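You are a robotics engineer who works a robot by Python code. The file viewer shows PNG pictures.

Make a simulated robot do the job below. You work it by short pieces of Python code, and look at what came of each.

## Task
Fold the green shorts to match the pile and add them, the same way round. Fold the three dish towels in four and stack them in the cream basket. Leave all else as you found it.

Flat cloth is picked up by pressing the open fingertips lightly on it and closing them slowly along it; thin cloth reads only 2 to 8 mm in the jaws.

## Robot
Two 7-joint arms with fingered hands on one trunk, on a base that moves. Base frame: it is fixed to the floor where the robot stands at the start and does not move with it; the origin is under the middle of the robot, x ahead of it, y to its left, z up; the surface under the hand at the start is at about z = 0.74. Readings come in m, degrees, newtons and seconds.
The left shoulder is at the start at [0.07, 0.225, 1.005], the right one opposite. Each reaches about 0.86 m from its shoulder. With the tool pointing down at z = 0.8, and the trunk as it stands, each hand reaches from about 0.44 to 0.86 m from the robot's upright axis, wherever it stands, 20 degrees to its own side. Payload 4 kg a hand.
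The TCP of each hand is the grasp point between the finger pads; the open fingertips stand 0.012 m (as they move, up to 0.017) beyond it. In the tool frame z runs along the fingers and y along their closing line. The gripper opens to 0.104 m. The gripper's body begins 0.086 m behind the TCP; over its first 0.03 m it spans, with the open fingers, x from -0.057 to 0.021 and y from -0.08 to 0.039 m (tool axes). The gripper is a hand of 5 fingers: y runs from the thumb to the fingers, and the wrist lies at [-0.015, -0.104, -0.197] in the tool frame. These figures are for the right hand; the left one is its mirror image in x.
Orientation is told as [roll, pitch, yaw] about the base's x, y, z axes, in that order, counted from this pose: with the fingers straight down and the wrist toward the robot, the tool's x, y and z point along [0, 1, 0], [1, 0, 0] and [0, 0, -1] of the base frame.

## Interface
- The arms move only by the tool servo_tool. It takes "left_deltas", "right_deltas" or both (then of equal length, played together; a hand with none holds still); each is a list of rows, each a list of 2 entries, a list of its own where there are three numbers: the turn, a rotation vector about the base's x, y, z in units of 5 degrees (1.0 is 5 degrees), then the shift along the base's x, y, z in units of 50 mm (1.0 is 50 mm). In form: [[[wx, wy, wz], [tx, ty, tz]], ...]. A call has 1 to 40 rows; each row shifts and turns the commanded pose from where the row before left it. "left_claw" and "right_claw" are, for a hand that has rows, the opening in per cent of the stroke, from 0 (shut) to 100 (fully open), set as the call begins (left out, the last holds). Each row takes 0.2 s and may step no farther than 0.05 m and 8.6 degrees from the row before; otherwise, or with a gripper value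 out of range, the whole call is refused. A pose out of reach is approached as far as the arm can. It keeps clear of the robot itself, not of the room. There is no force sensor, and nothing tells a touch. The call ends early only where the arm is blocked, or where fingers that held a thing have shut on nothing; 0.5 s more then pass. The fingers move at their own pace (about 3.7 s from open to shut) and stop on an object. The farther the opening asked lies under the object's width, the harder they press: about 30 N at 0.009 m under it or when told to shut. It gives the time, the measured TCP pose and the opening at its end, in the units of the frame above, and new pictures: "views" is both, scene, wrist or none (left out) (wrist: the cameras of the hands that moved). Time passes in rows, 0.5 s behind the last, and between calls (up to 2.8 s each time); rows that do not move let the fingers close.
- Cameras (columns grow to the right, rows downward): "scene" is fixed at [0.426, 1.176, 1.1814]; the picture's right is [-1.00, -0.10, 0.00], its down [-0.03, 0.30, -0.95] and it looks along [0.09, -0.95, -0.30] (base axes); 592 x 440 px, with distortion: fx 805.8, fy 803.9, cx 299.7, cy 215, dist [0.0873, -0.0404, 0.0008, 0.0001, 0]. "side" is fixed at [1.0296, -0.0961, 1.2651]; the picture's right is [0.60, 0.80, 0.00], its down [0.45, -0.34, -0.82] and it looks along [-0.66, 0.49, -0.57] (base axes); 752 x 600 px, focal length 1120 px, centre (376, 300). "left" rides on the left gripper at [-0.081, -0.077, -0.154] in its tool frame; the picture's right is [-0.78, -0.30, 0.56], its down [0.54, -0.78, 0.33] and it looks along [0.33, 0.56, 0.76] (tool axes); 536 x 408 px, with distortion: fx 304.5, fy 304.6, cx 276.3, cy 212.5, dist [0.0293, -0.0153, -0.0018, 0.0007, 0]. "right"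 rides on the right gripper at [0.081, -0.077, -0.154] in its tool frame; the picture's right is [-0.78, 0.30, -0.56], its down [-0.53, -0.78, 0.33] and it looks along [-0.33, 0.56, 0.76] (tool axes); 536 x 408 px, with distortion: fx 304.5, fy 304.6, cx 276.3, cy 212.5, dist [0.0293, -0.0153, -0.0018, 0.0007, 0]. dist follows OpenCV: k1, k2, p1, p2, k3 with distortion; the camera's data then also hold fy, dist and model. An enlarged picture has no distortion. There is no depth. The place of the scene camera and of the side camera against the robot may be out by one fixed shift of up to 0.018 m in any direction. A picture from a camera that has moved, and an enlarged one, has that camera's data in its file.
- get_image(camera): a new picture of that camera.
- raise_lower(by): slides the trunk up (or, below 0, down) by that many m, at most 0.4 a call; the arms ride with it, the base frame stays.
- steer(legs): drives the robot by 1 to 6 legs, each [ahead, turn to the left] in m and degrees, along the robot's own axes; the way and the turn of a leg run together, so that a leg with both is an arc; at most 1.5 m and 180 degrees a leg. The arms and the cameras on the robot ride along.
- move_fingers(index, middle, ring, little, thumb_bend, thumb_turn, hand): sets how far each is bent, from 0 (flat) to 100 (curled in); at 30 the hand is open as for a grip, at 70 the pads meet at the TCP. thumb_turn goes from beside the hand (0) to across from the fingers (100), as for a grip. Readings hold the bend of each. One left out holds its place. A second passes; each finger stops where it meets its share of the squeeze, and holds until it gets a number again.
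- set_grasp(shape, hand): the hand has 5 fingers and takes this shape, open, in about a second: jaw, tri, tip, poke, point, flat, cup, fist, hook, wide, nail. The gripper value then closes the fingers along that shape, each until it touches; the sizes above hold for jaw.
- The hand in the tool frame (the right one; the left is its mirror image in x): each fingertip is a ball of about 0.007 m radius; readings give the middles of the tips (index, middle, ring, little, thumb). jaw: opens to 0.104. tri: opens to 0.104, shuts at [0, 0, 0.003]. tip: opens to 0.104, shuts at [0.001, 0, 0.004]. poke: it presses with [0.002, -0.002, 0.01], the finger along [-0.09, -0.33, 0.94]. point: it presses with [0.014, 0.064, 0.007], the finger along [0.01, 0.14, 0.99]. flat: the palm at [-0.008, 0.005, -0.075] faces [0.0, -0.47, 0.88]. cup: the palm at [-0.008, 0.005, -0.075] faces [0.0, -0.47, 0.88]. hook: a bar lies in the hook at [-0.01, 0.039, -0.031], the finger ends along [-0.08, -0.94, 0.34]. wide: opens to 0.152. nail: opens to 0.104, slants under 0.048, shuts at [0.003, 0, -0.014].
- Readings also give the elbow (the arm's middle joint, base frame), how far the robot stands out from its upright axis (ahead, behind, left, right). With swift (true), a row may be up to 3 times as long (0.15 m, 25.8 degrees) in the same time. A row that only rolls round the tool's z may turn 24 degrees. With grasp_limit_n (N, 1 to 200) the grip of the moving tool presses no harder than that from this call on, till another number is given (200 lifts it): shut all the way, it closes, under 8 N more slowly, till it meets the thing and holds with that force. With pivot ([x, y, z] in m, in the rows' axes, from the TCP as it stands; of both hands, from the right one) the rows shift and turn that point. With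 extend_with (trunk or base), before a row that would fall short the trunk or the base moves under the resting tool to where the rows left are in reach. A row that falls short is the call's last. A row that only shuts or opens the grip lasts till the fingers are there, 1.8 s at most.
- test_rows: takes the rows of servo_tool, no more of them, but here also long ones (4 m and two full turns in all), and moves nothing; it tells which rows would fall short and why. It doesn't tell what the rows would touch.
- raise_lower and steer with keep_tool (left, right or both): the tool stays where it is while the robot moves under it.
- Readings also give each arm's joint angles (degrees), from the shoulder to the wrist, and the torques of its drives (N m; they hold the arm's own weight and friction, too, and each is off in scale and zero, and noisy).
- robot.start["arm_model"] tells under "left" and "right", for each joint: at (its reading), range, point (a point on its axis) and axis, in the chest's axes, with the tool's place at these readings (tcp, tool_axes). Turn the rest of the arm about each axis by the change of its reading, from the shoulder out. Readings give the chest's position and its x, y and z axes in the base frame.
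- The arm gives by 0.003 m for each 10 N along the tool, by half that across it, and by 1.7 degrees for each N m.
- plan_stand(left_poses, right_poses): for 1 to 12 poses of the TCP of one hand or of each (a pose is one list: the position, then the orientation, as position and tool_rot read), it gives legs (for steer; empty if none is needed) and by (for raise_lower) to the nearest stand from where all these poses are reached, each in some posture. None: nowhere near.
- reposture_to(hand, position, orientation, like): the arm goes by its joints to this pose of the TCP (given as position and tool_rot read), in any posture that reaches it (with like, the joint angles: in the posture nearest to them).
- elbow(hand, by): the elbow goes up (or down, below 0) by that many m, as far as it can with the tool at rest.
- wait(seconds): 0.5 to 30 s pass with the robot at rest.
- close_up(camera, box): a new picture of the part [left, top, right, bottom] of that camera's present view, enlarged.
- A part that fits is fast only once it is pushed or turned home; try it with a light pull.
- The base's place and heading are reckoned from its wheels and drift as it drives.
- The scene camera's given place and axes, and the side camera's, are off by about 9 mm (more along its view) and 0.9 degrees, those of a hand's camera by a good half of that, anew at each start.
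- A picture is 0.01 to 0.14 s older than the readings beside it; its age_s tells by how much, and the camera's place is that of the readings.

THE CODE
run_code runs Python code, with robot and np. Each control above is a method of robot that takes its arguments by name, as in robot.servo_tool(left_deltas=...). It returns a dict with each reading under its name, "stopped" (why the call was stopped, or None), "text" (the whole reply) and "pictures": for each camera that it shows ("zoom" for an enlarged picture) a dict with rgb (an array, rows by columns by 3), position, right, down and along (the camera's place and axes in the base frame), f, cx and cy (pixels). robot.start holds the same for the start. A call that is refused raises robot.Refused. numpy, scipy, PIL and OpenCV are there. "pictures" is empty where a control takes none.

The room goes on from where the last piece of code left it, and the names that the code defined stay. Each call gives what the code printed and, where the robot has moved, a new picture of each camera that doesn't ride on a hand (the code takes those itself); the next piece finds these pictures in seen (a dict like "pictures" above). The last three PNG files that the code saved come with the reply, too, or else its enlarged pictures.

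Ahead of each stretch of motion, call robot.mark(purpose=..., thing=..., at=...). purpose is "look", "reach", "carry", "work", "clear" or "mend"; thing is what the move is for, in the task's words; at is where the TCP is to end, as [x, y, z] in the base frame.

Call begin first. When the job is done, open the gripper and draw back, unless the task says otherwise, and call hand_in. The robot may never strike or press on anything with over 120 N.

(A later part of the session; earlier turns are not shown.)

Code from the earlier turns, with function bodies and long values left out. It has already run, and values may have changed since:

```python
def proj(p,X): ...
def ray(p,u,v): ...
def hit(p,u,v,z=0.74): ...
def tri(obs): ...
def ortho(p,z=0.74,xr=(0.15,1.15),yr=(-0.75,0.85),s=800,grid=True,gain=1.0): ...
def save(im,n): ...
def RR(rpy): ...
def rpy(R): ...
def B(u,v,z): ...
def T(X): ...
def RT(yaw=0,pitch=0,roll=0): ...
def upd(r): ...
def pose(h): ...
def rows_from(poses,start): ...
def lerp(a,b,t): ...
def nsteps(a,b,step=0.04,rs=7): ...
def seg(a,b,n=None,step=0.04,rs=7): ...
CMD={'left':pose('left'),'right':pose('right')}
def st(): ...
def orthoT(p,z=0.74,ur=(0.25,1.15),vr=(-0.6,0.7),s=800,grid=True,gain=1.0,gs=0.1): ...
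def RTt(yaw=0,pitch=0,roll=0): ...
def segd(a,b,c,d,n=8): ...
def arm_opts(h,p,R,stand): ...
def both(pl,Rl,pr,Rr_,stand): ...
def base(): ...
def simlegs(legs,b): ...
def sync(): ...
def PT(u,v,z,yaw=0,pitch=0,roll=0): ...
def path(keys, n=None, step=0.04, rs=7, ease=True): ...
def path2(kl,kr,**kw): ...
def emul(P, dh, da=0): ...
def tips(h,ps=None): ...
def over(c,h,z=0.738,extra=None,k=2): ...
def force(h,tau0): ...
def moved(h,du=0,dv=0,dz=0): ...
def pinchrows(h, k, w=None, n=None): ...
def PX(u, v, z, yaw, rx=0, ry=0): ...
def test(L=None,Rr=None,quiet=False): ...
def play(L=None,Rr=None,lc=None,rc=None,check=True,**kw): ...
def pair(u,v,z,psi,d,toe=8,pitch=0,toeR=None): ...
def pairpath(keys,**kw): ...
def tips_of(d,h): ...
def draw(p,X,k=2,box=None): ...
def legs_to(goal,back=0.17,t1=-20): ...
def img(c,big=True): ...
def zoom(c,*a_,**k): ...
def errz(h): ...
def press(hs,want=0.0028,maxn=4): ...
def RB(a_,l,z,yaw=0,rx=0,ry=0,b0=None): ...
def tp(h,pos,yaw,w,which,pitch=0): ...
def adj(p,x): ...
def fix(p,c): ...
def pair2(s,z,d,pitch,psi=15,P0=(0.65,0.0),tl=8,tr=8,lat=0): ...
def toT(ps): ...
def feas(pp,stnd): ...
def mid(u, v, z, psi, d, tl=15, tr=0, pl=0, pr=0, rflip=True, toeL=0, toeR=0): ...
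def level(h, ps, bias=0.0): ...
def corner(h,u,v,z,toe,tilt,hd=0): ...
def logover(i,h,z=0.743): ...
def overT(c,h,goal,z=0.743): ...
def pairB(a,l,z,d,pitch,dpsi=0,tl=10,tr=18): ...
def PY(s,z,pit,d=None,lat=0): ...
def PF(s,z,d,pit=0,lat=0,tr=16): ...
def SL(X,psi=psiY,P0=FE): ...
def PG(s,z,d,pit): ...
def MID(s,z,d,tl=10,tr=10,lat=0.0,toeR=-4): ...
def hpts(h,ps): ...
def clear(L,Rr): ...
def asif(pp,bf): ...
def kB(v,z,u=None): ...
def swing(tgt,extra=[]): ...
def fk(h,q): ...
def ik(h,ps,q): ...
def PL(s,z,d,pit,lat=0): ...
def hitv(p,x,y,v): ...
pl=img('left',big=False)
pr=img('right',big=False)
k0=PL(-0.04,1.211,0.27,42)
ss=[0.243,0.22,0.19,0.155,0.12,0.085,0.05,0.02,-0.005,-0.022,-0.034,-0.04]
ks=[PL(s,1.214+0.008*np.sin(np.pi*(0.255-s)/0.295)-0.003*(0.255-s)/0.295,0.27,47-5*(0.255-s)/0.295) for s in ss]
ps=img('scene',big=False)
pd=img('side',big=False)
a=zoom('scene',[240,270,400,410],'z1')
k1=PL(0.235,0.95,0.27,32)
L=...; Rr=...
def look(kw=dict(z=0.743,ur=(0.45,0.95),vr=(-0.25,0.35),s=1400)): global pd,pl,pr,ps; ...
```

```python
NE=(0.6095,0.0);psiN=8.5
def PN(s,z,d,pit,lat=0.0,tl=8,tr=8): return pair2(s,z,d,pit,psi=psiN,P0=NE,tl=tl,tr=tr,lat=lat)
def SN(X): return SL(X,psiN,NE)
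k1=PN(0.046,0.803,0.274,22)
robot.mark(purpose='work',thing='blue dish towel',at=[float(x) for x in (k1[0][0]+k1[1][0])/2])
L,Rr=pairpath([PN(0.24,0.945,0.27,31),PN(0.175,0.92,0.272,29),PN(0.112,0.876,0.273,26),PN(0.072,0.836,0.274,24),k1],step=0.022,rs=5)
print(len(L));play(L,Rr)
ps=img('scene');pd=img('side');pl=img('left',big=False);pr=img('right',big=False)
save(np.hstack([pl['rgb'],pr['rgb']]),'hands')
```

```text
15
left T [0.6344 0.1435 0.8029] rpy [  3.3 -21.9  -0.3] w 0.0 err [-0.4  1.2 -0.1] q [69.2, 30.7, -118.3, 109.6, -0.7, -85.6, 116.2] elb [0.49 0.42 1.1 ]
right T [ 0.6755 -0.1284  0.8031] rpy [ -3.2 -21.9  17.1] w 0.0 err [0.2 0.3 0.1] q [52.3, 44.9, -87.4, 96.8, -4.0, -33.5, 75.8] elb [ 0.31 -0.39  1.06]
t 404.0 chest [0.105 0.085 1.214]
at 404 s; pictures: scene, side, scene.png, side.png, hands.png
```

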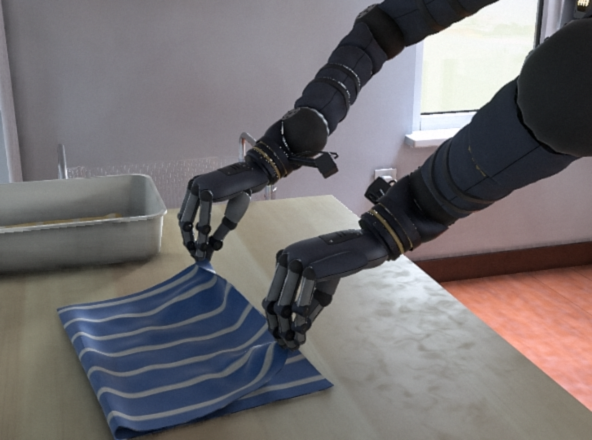

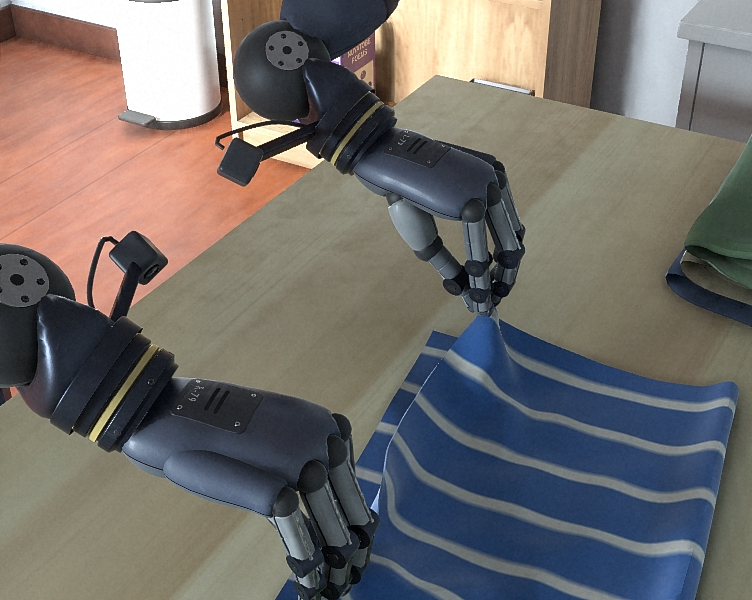

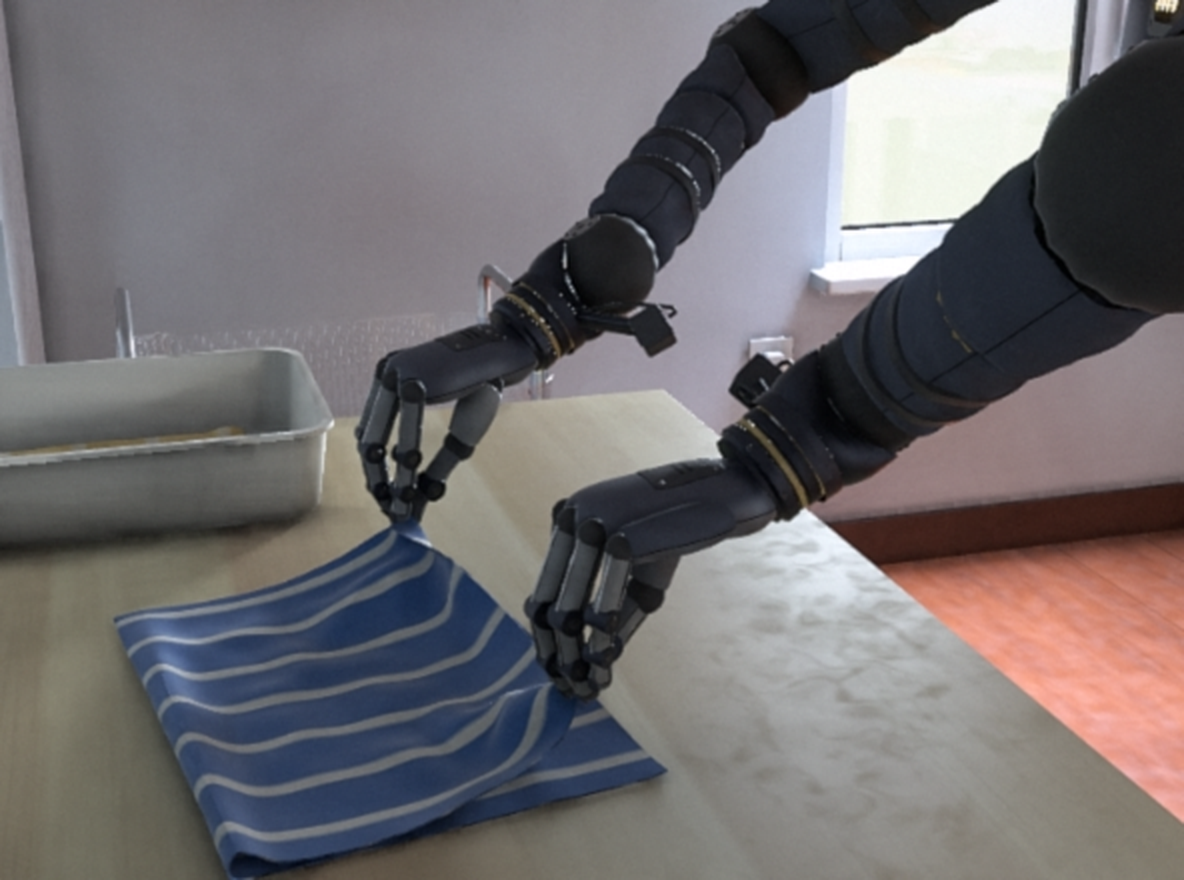

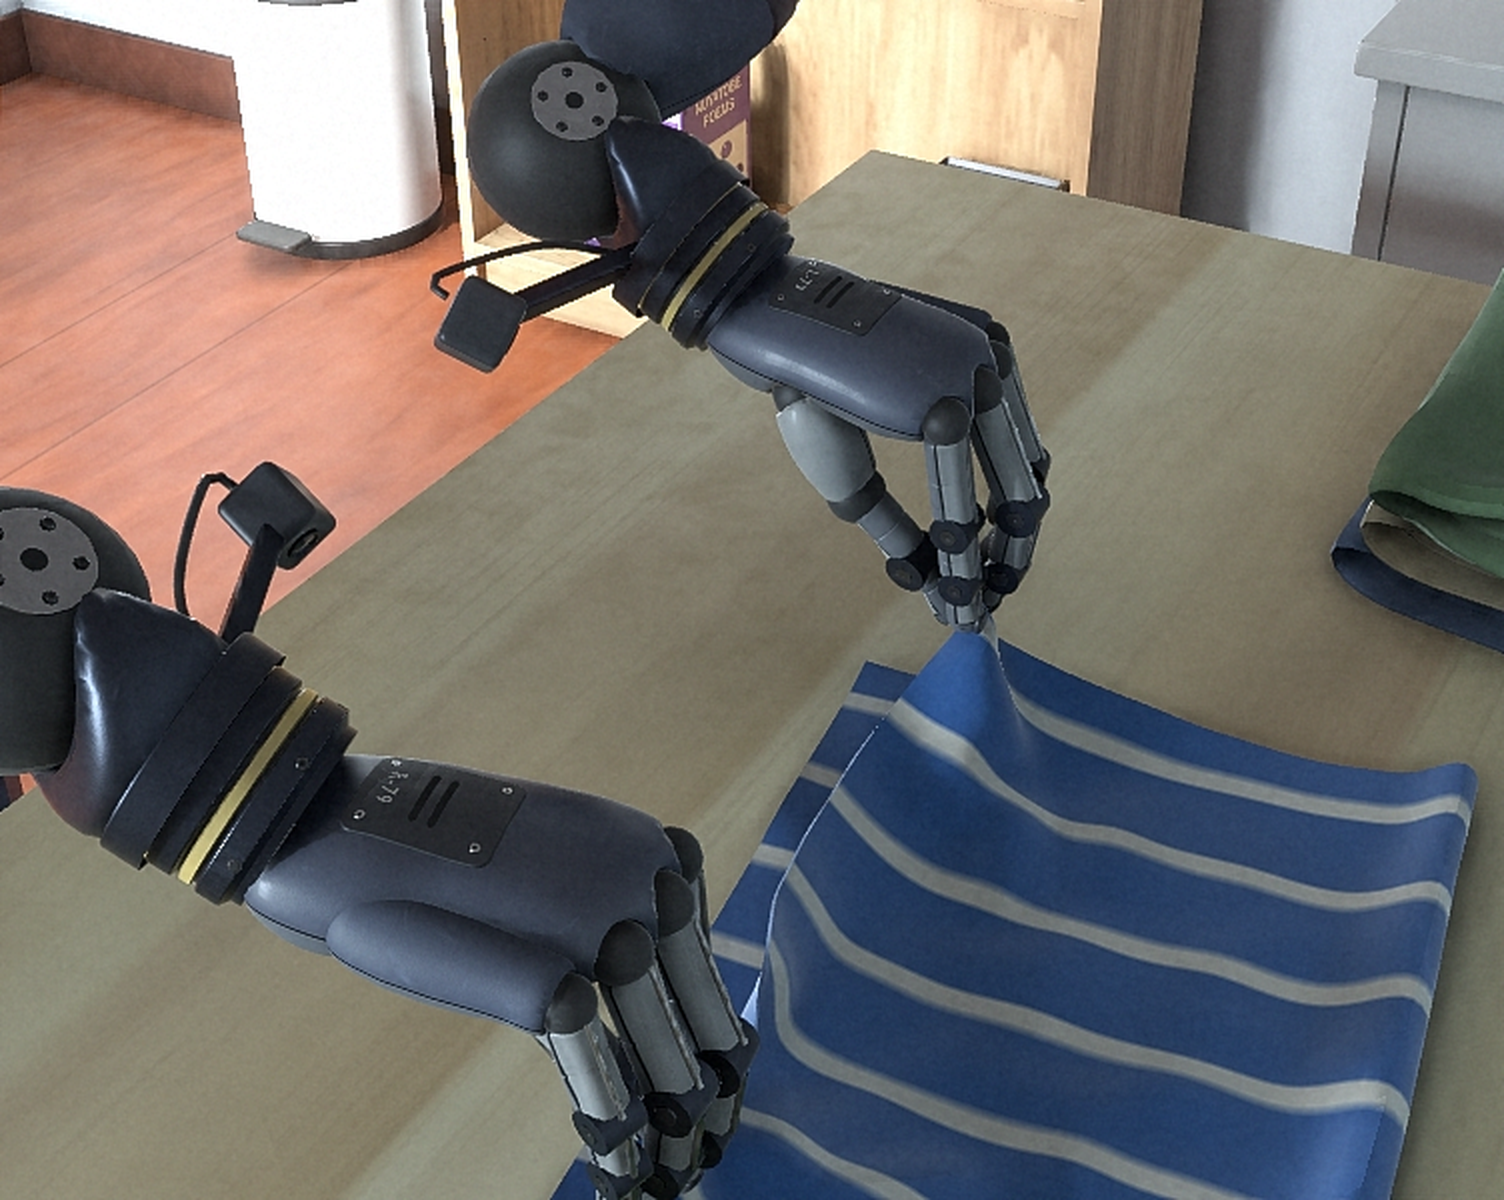

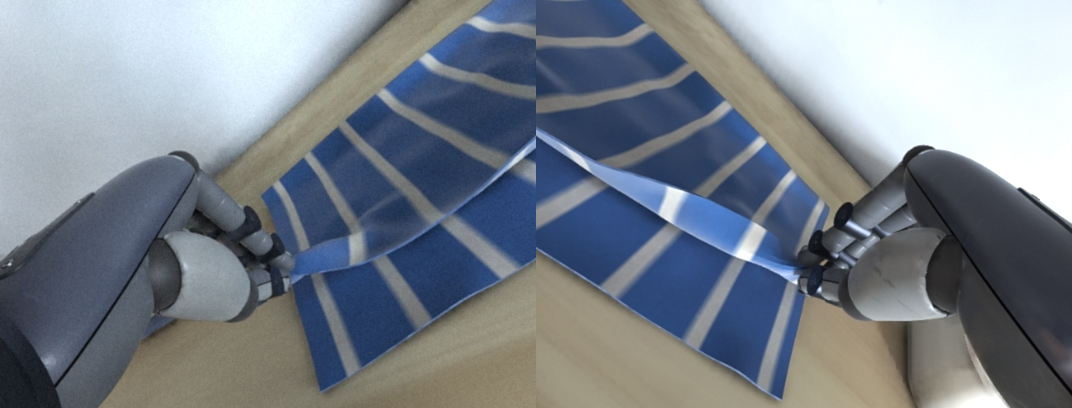

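```python
def H(p,x,y,z=0.743): return SN(hit(p,x,y,z))
print('bottom hem, left cam: corner',H(pl,320,392),'s1',H(pl,353,370),'s2',H(pl,424,325),'s3',H(pl,511,274))
print('bottom hem, right cam: corner',H(pr,782-536,400),'s7',H(pr,762-536,388),'s6',H(pr,690-536,343),'s5',H(pr,607-536,293),)
print('fold left', SN(tri([(pd,1474/2,775/2),(ps,228/2,868/2)])[0]),tri([(pd,1474/2,775/2),(ps,228/2,868/2)])[1])
print('fold right',H(ps,115/2,618/2,0.752), 'mid',H(ps,177/2,742/2,0.752),H(pd,1410/2,1110/2,0.752))
for nm,o in dict(s2=[(pd,893/2,712/2),(pl,358,264)],s3=[(pd,833/2,795/2),(pl,437,222)],s4=[(pd,785/2,872/2),(ps,503/2,612/2)],s5=[(pr,676-536,190),(ps,461/2,567/2)],s6=[(pr,757-536,225),(ps,432/2,551/2)]).items():
    X,e=tri(o);print(nm,SN(X),e)
print([SN(pose(h)[0]) for h in CMD])
a=zoom('scene',[190,320,340,432],'z1');b=zoom('scene',[150,225,270,315],'z2')
```

```text
bottom hem, left cam: corner [0.0016 0.167  0.743 ] s1 [0.0019 0.1413 0.743 ] s2 [0.0016 0.0923 0.743 ] s3 [-2.00e-04  4.28e-02  7.43e-01]
bottom hem, right cam: corner [-0.0008 -0.1698  0.743 ] s7 [-0.0011 -0.1543  0.743 ] s6 [-0.0014 -0.1035  0.743 ] s5 [-0.0023 -0.0541  0.743 ]
fold left [0.236  0.1727 0.7538] [0.002, 0.002]
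fold right [ 0.2397 -0.1468  0.752 ] mid [0.2357 0.0356 0.752 ] [2.369e-01 6.000e-04 7.520e-01]
s2 [0.0327 0.0991 0.7777] [0.0004, 0.0004]
s3 [0.0271 0.0516 0.7734] [0.0003, 0.0003]
s4 [0.0287 0.004  0.7769] [0.0009, 0.0009]
s5 [ 0.038  -0.0453  0.789 ] [0.0007, 0.0007]
s6 [ 0.0469 -0.0884  0.7907] [0.0056, 0.0056]
[array([0.0458, 0.1382, 0.8029]), array([ 0.0463, -0.1367,  0.8031])]
at 404 s; pictures: z1.png, z2.png
```

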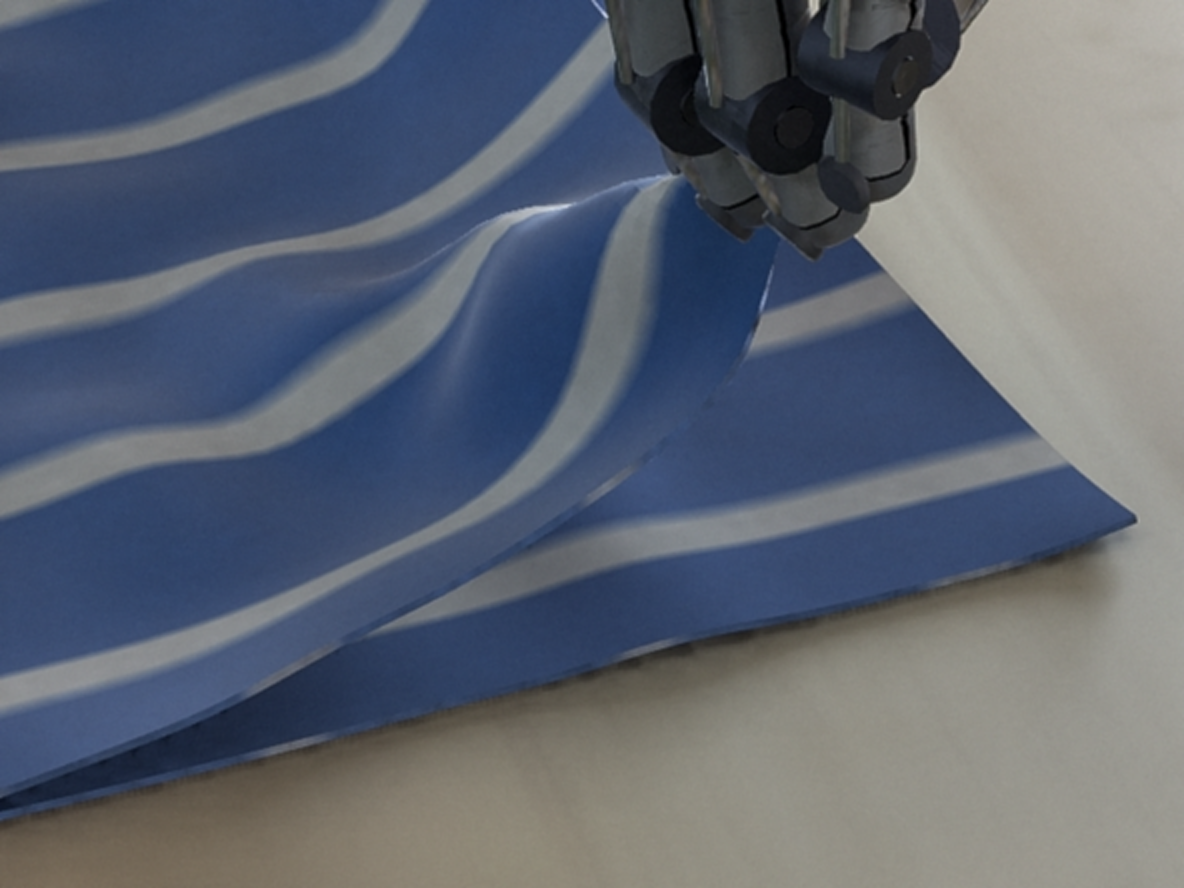

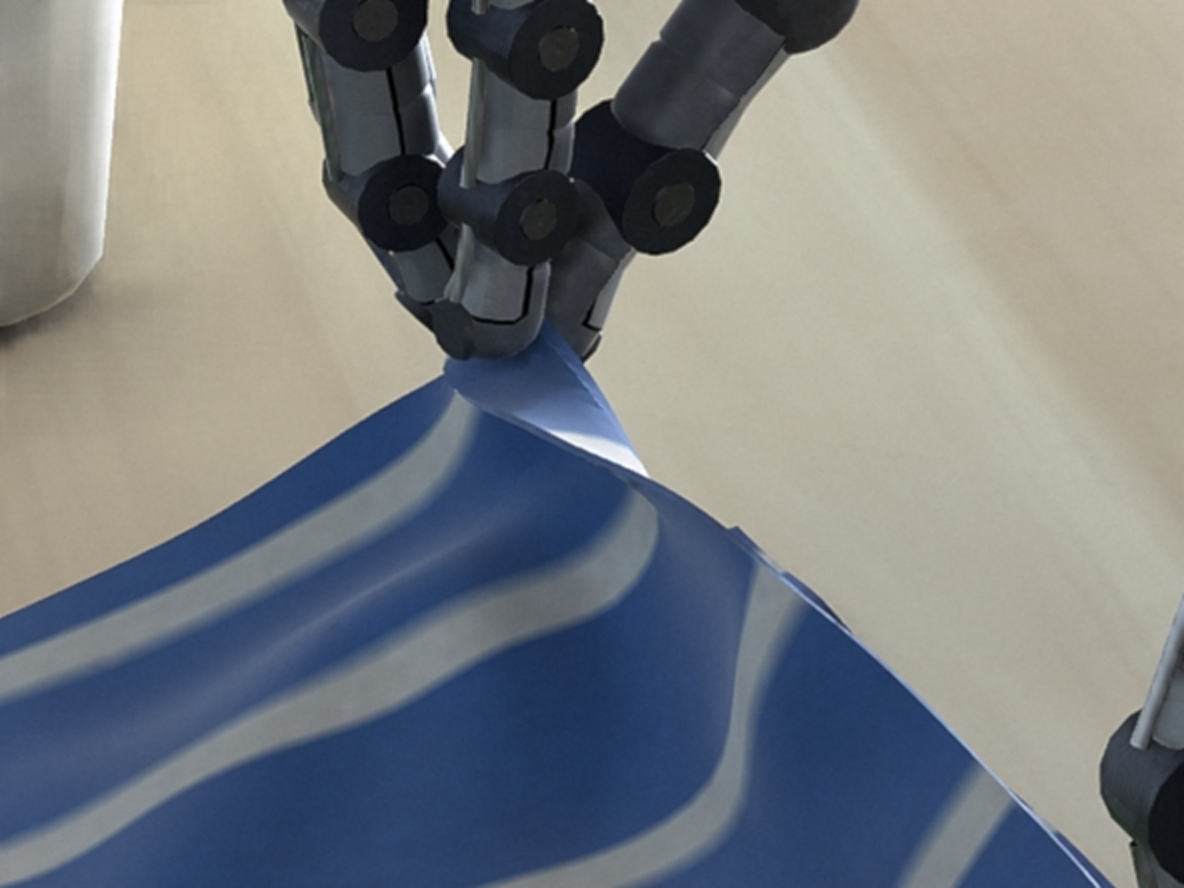

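```python
a=zoom('right',[170,170,330,320],'z1');b=zoom('left',[230,200,390,320],'z2');c=zoom('side',[430,270,540,370],'z3')
```

```text
at 404 s; pictures: z1.png, z2.png, z3.png
```

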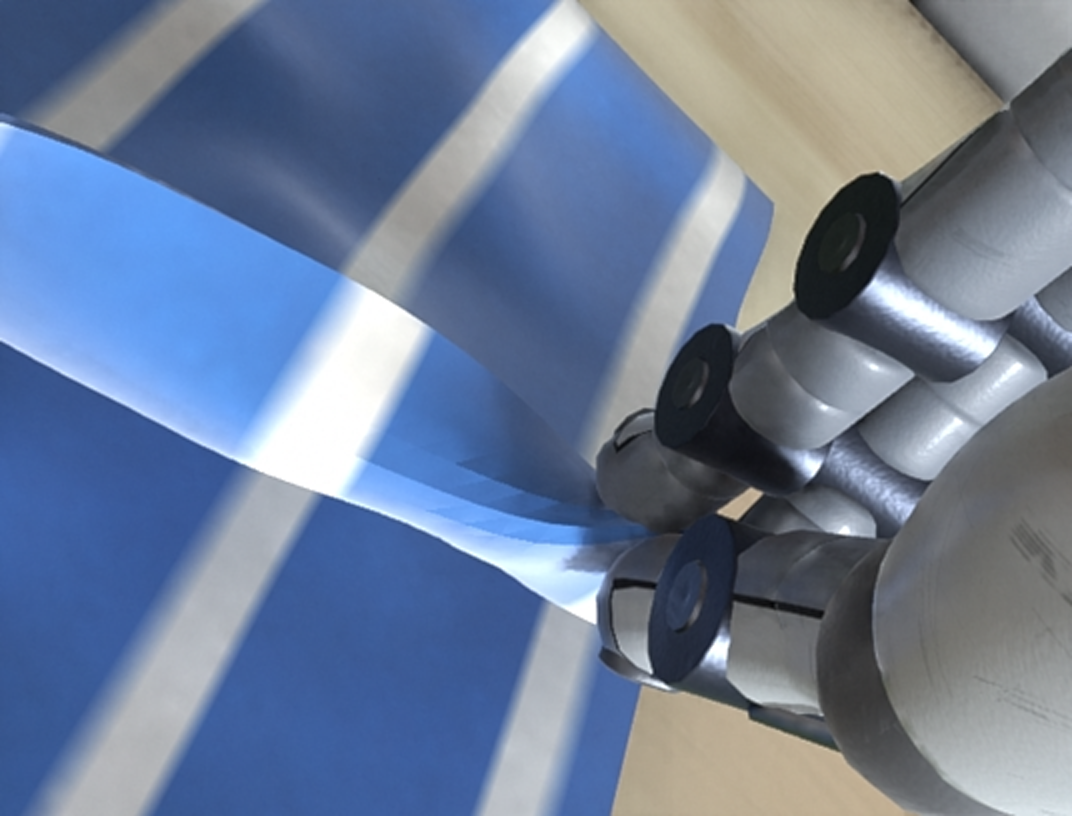

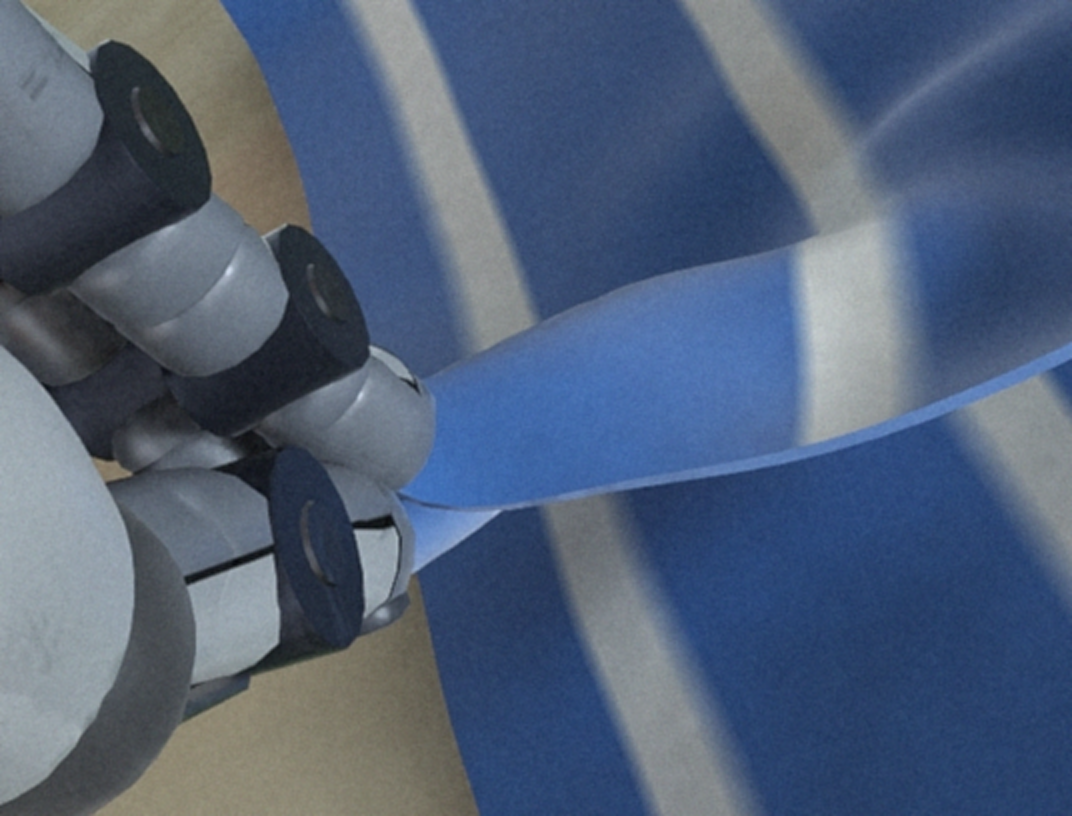

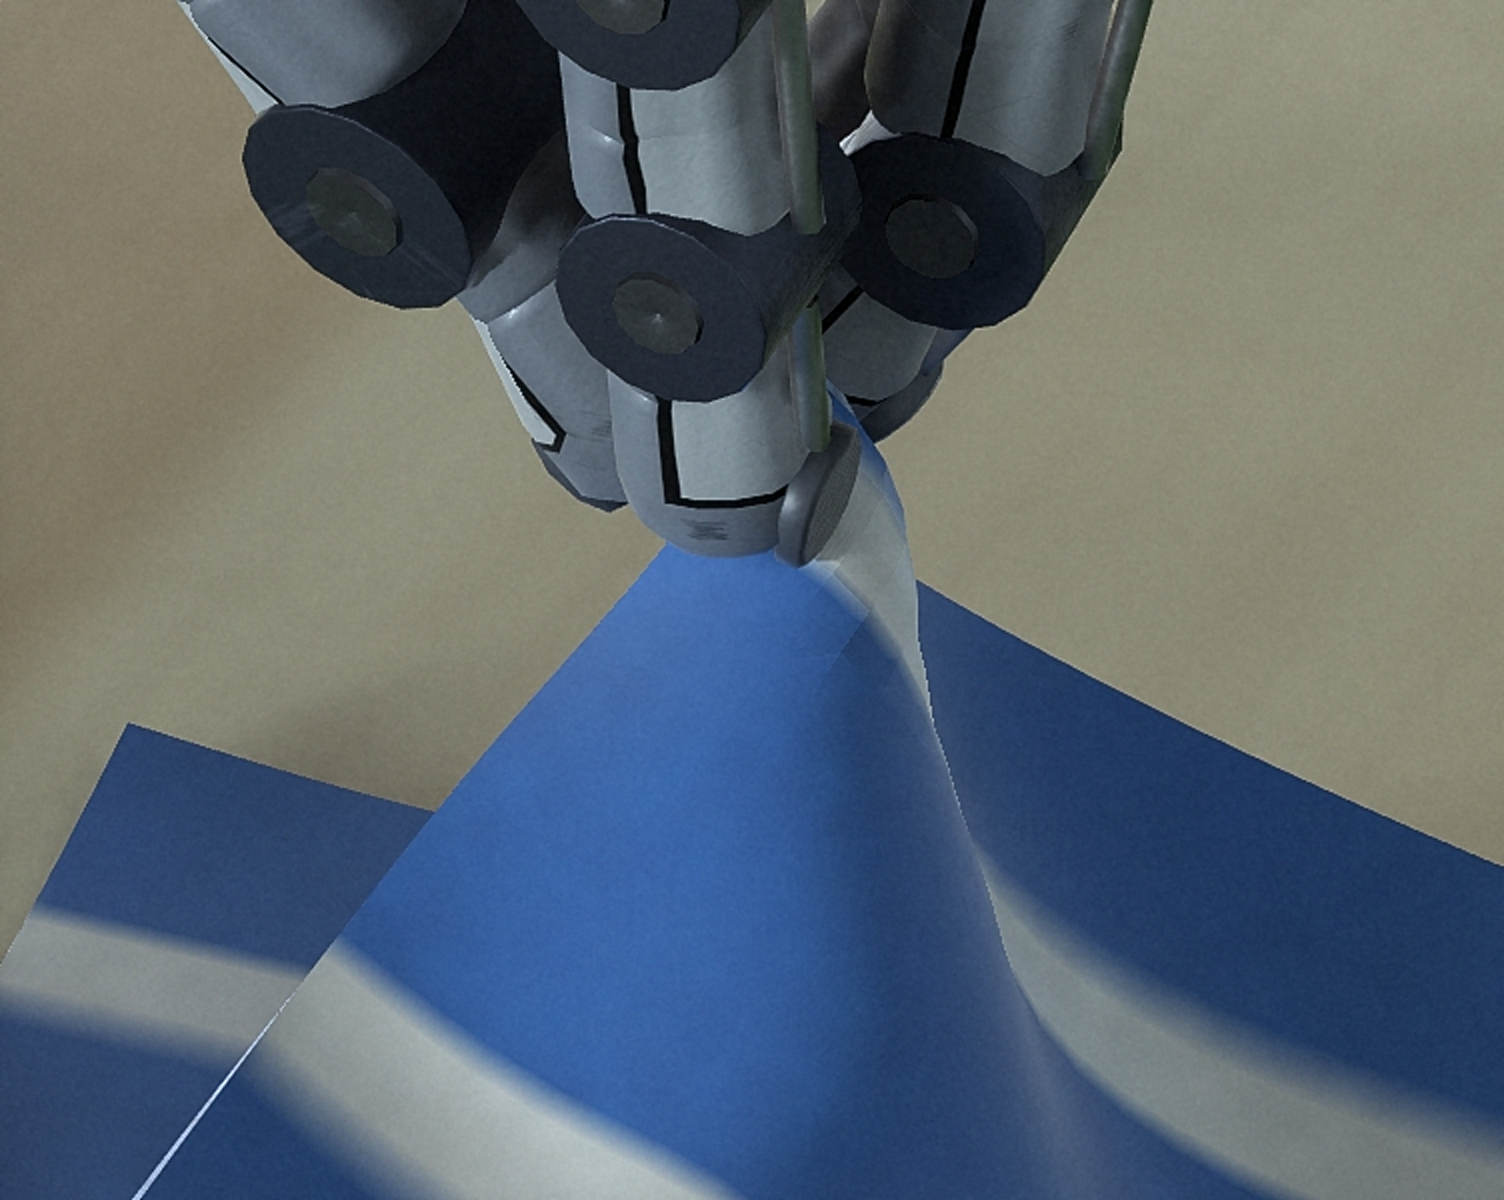

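```python
def PN2(sl,sr,z,ll,lr,pit,zr=None):
    return [PN(sl,z,0.0,pit,lat=ll)[0],PN(sr,zr or z,0.0,pit,lat=lr)[1]]
k1=PN2(0.008,0.014,0.766,0.136,-0.144,18)
robot.mark(purpose='work',thing='blue dish towel',at=[float(x) for x in (k1[0][0]+k1[1][0])/2])
L,Rr=pairpath([PN2(0.024,0.027,0.784,0.136,-0.142,20),k1],step=0.011,rs=5)
print(len(L));play(L,Rr)
ps=img('scene',big=False);pd=img('side',big=False);pl=img('left',big=False);pr=img('right',big=False)
save(np.hstack([pl['rgb'],pr['rgb']]),'hands')
b=zoom('scene',[150,235,350,400],'z2');c=zoom('side',[330,270,560,560],'z3')
```

```text
6
left T [0.5964 0.137  0.7663] rpy [  2.8 -17.8  -0.1] w 0.0 err [-0.9  1.3  0.3] q [64.8, 28.7, -119.3, 109.0, -0.8, -86.3, 118.5] elb [0.48 0.41 1.08]
right T [ 0.6449 -0.1396  0.7663] rpy [ -2.5 -17.9  16.8] w 0.0 err [0.2 0.7 0.3] q [49.0, 46.4, -88.3, 96.6, -4.0, -32.6, 75.6] elb [ 0.3  -0.39  1.06]
t 405.8 chest [0.105 0.085 1.214]
at 406 s; pictures: scene, side, hands.png, z2.png, z3.png
```

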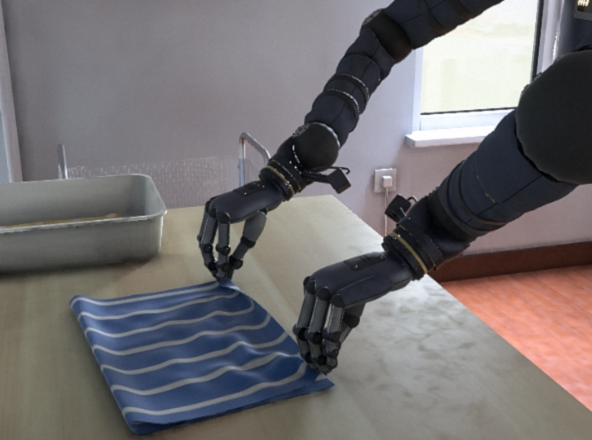

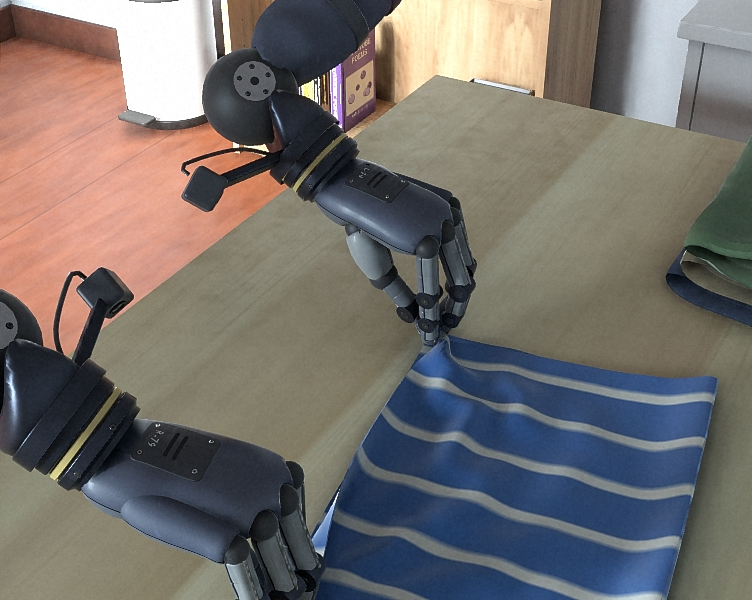

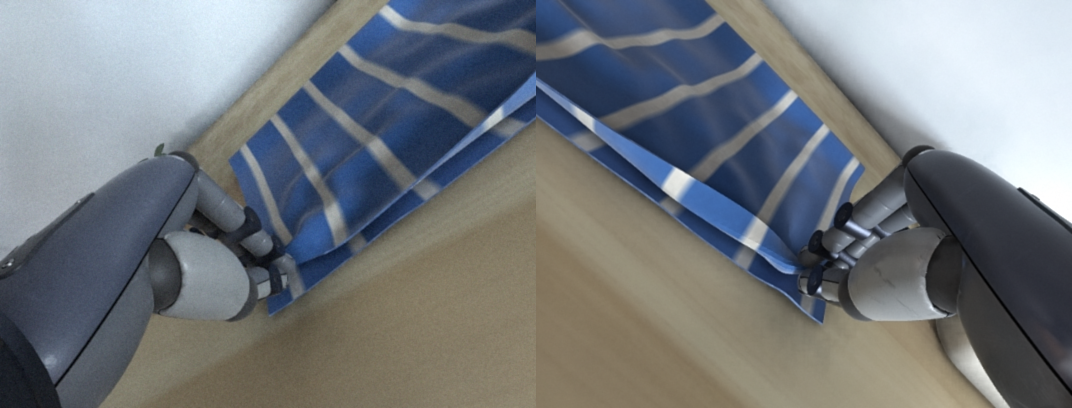

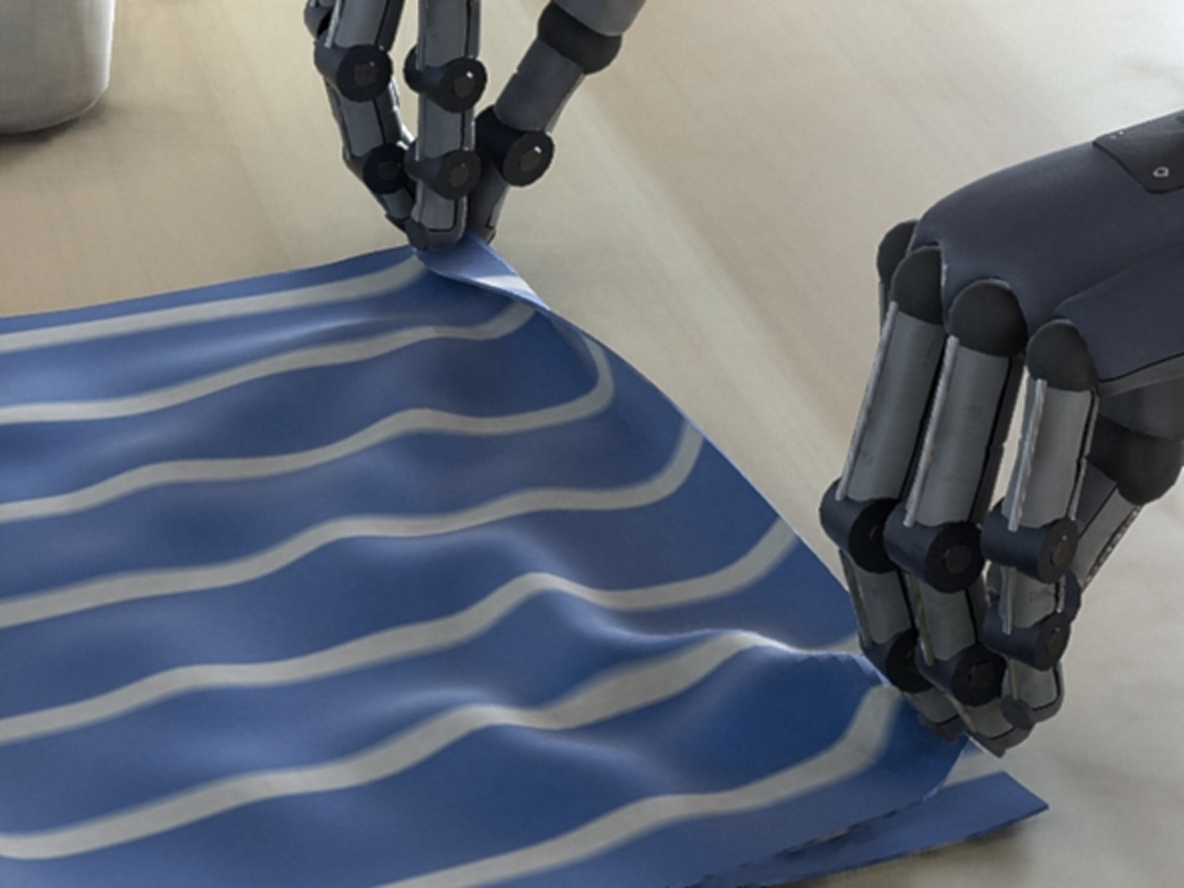

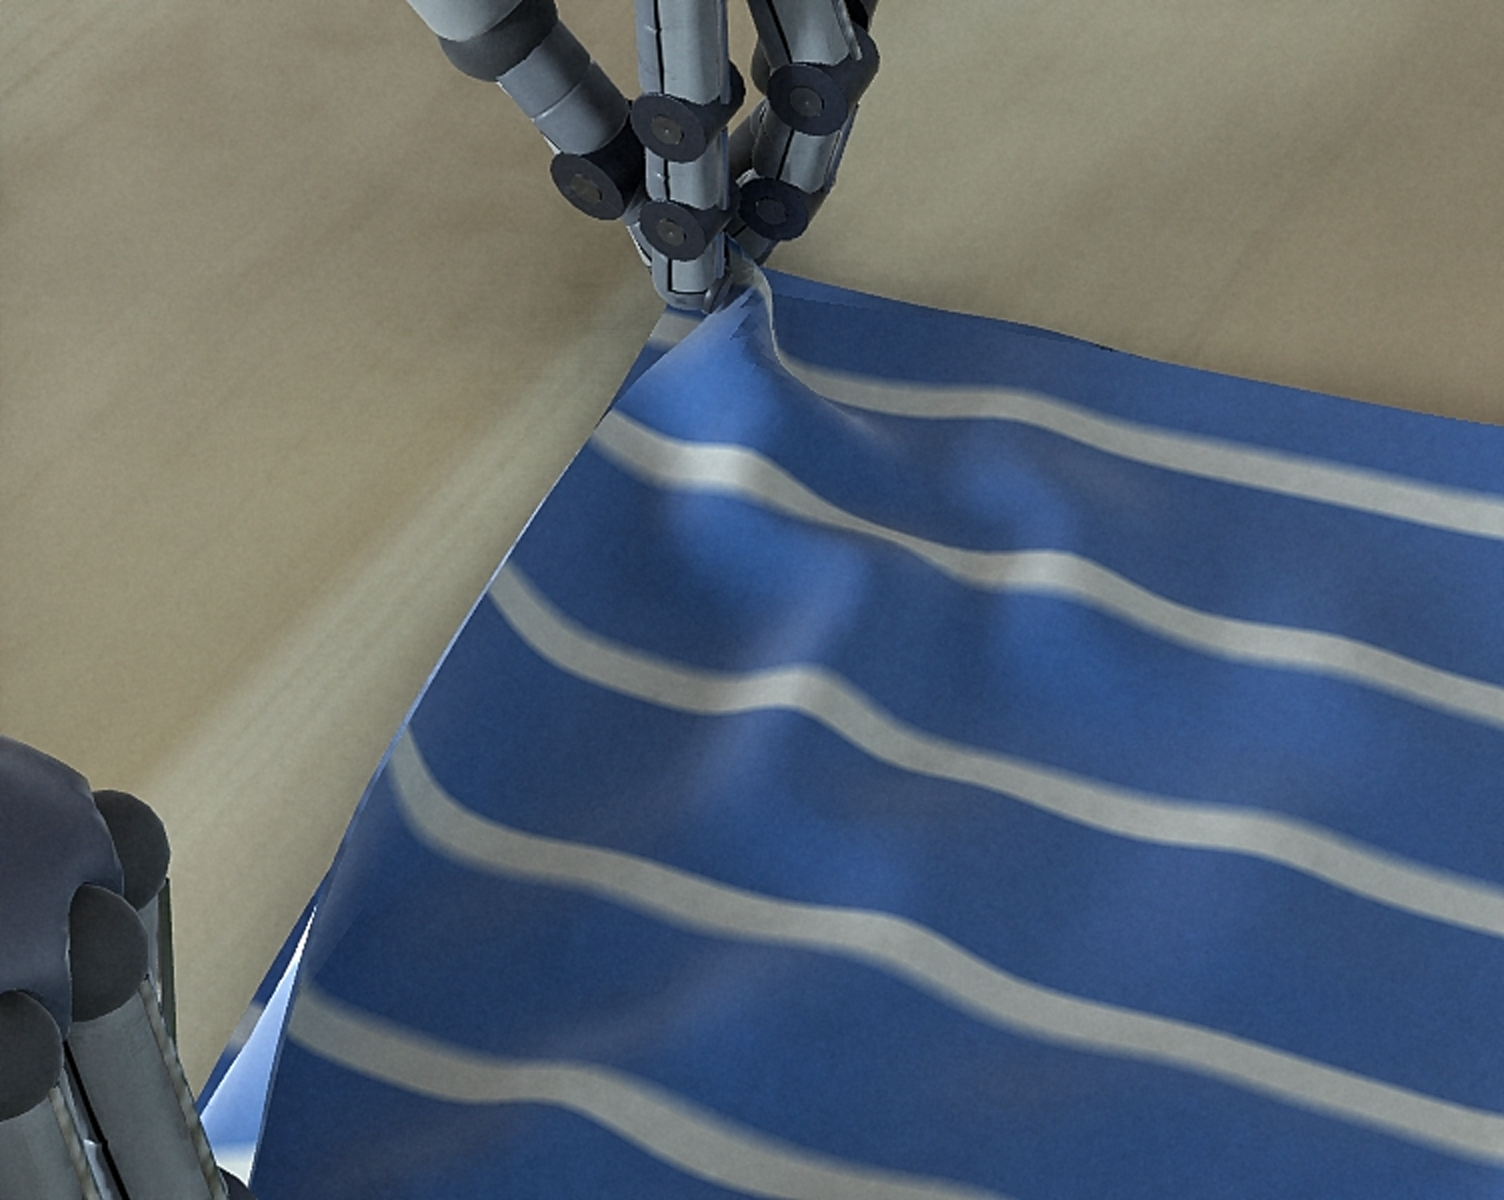

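```python
ks=[PN2(0.008-a,0.014-a,z,0.136+0.15*a,-0.144,18-100*a) for a,z in [(0.001,0.766),(0.004,0.765),(0.011,0.764),(0.021,0.763),(0.032,0.763),(0.043,0.766),(0.05,0.78),(0.05,0.805),(0.04,0.835)]]
robot.mark(purpose='clear',thing='blue dish towel',at=[float(x) for x in (ks[-1][0][0]+ks[-1][1][0])/2])
play([k[0] for k in ks],[k[1] for k in ks],lc=24,rc=24)
look()
```

```text
left T [0.5567 0.1367 0.8354] rpy [  2.1 -13.7   0.1] w 0.0259 err [-0.2  1.   0.4] q [70.7, 32.1, -116.1, 124.7, 8.1, -94.6, 115.3] elb [0.49 0.42 1.11]
right T [ 0.6047 -0.1456  0.8353] rpy [ -1.8 -13.6  16.5] w 0.0251 err [-0.4  0.7  0.3] q [59.4, 55.2, -93.2, 113.2, 11.1, -41.2, 69.1] elb [ 0.29 -0.43  1.11]
t 408.5 chest [0.105 0.085 1.214]
at 409 s; pictures: scene, side, hands.png, o1.png, o2.png
```

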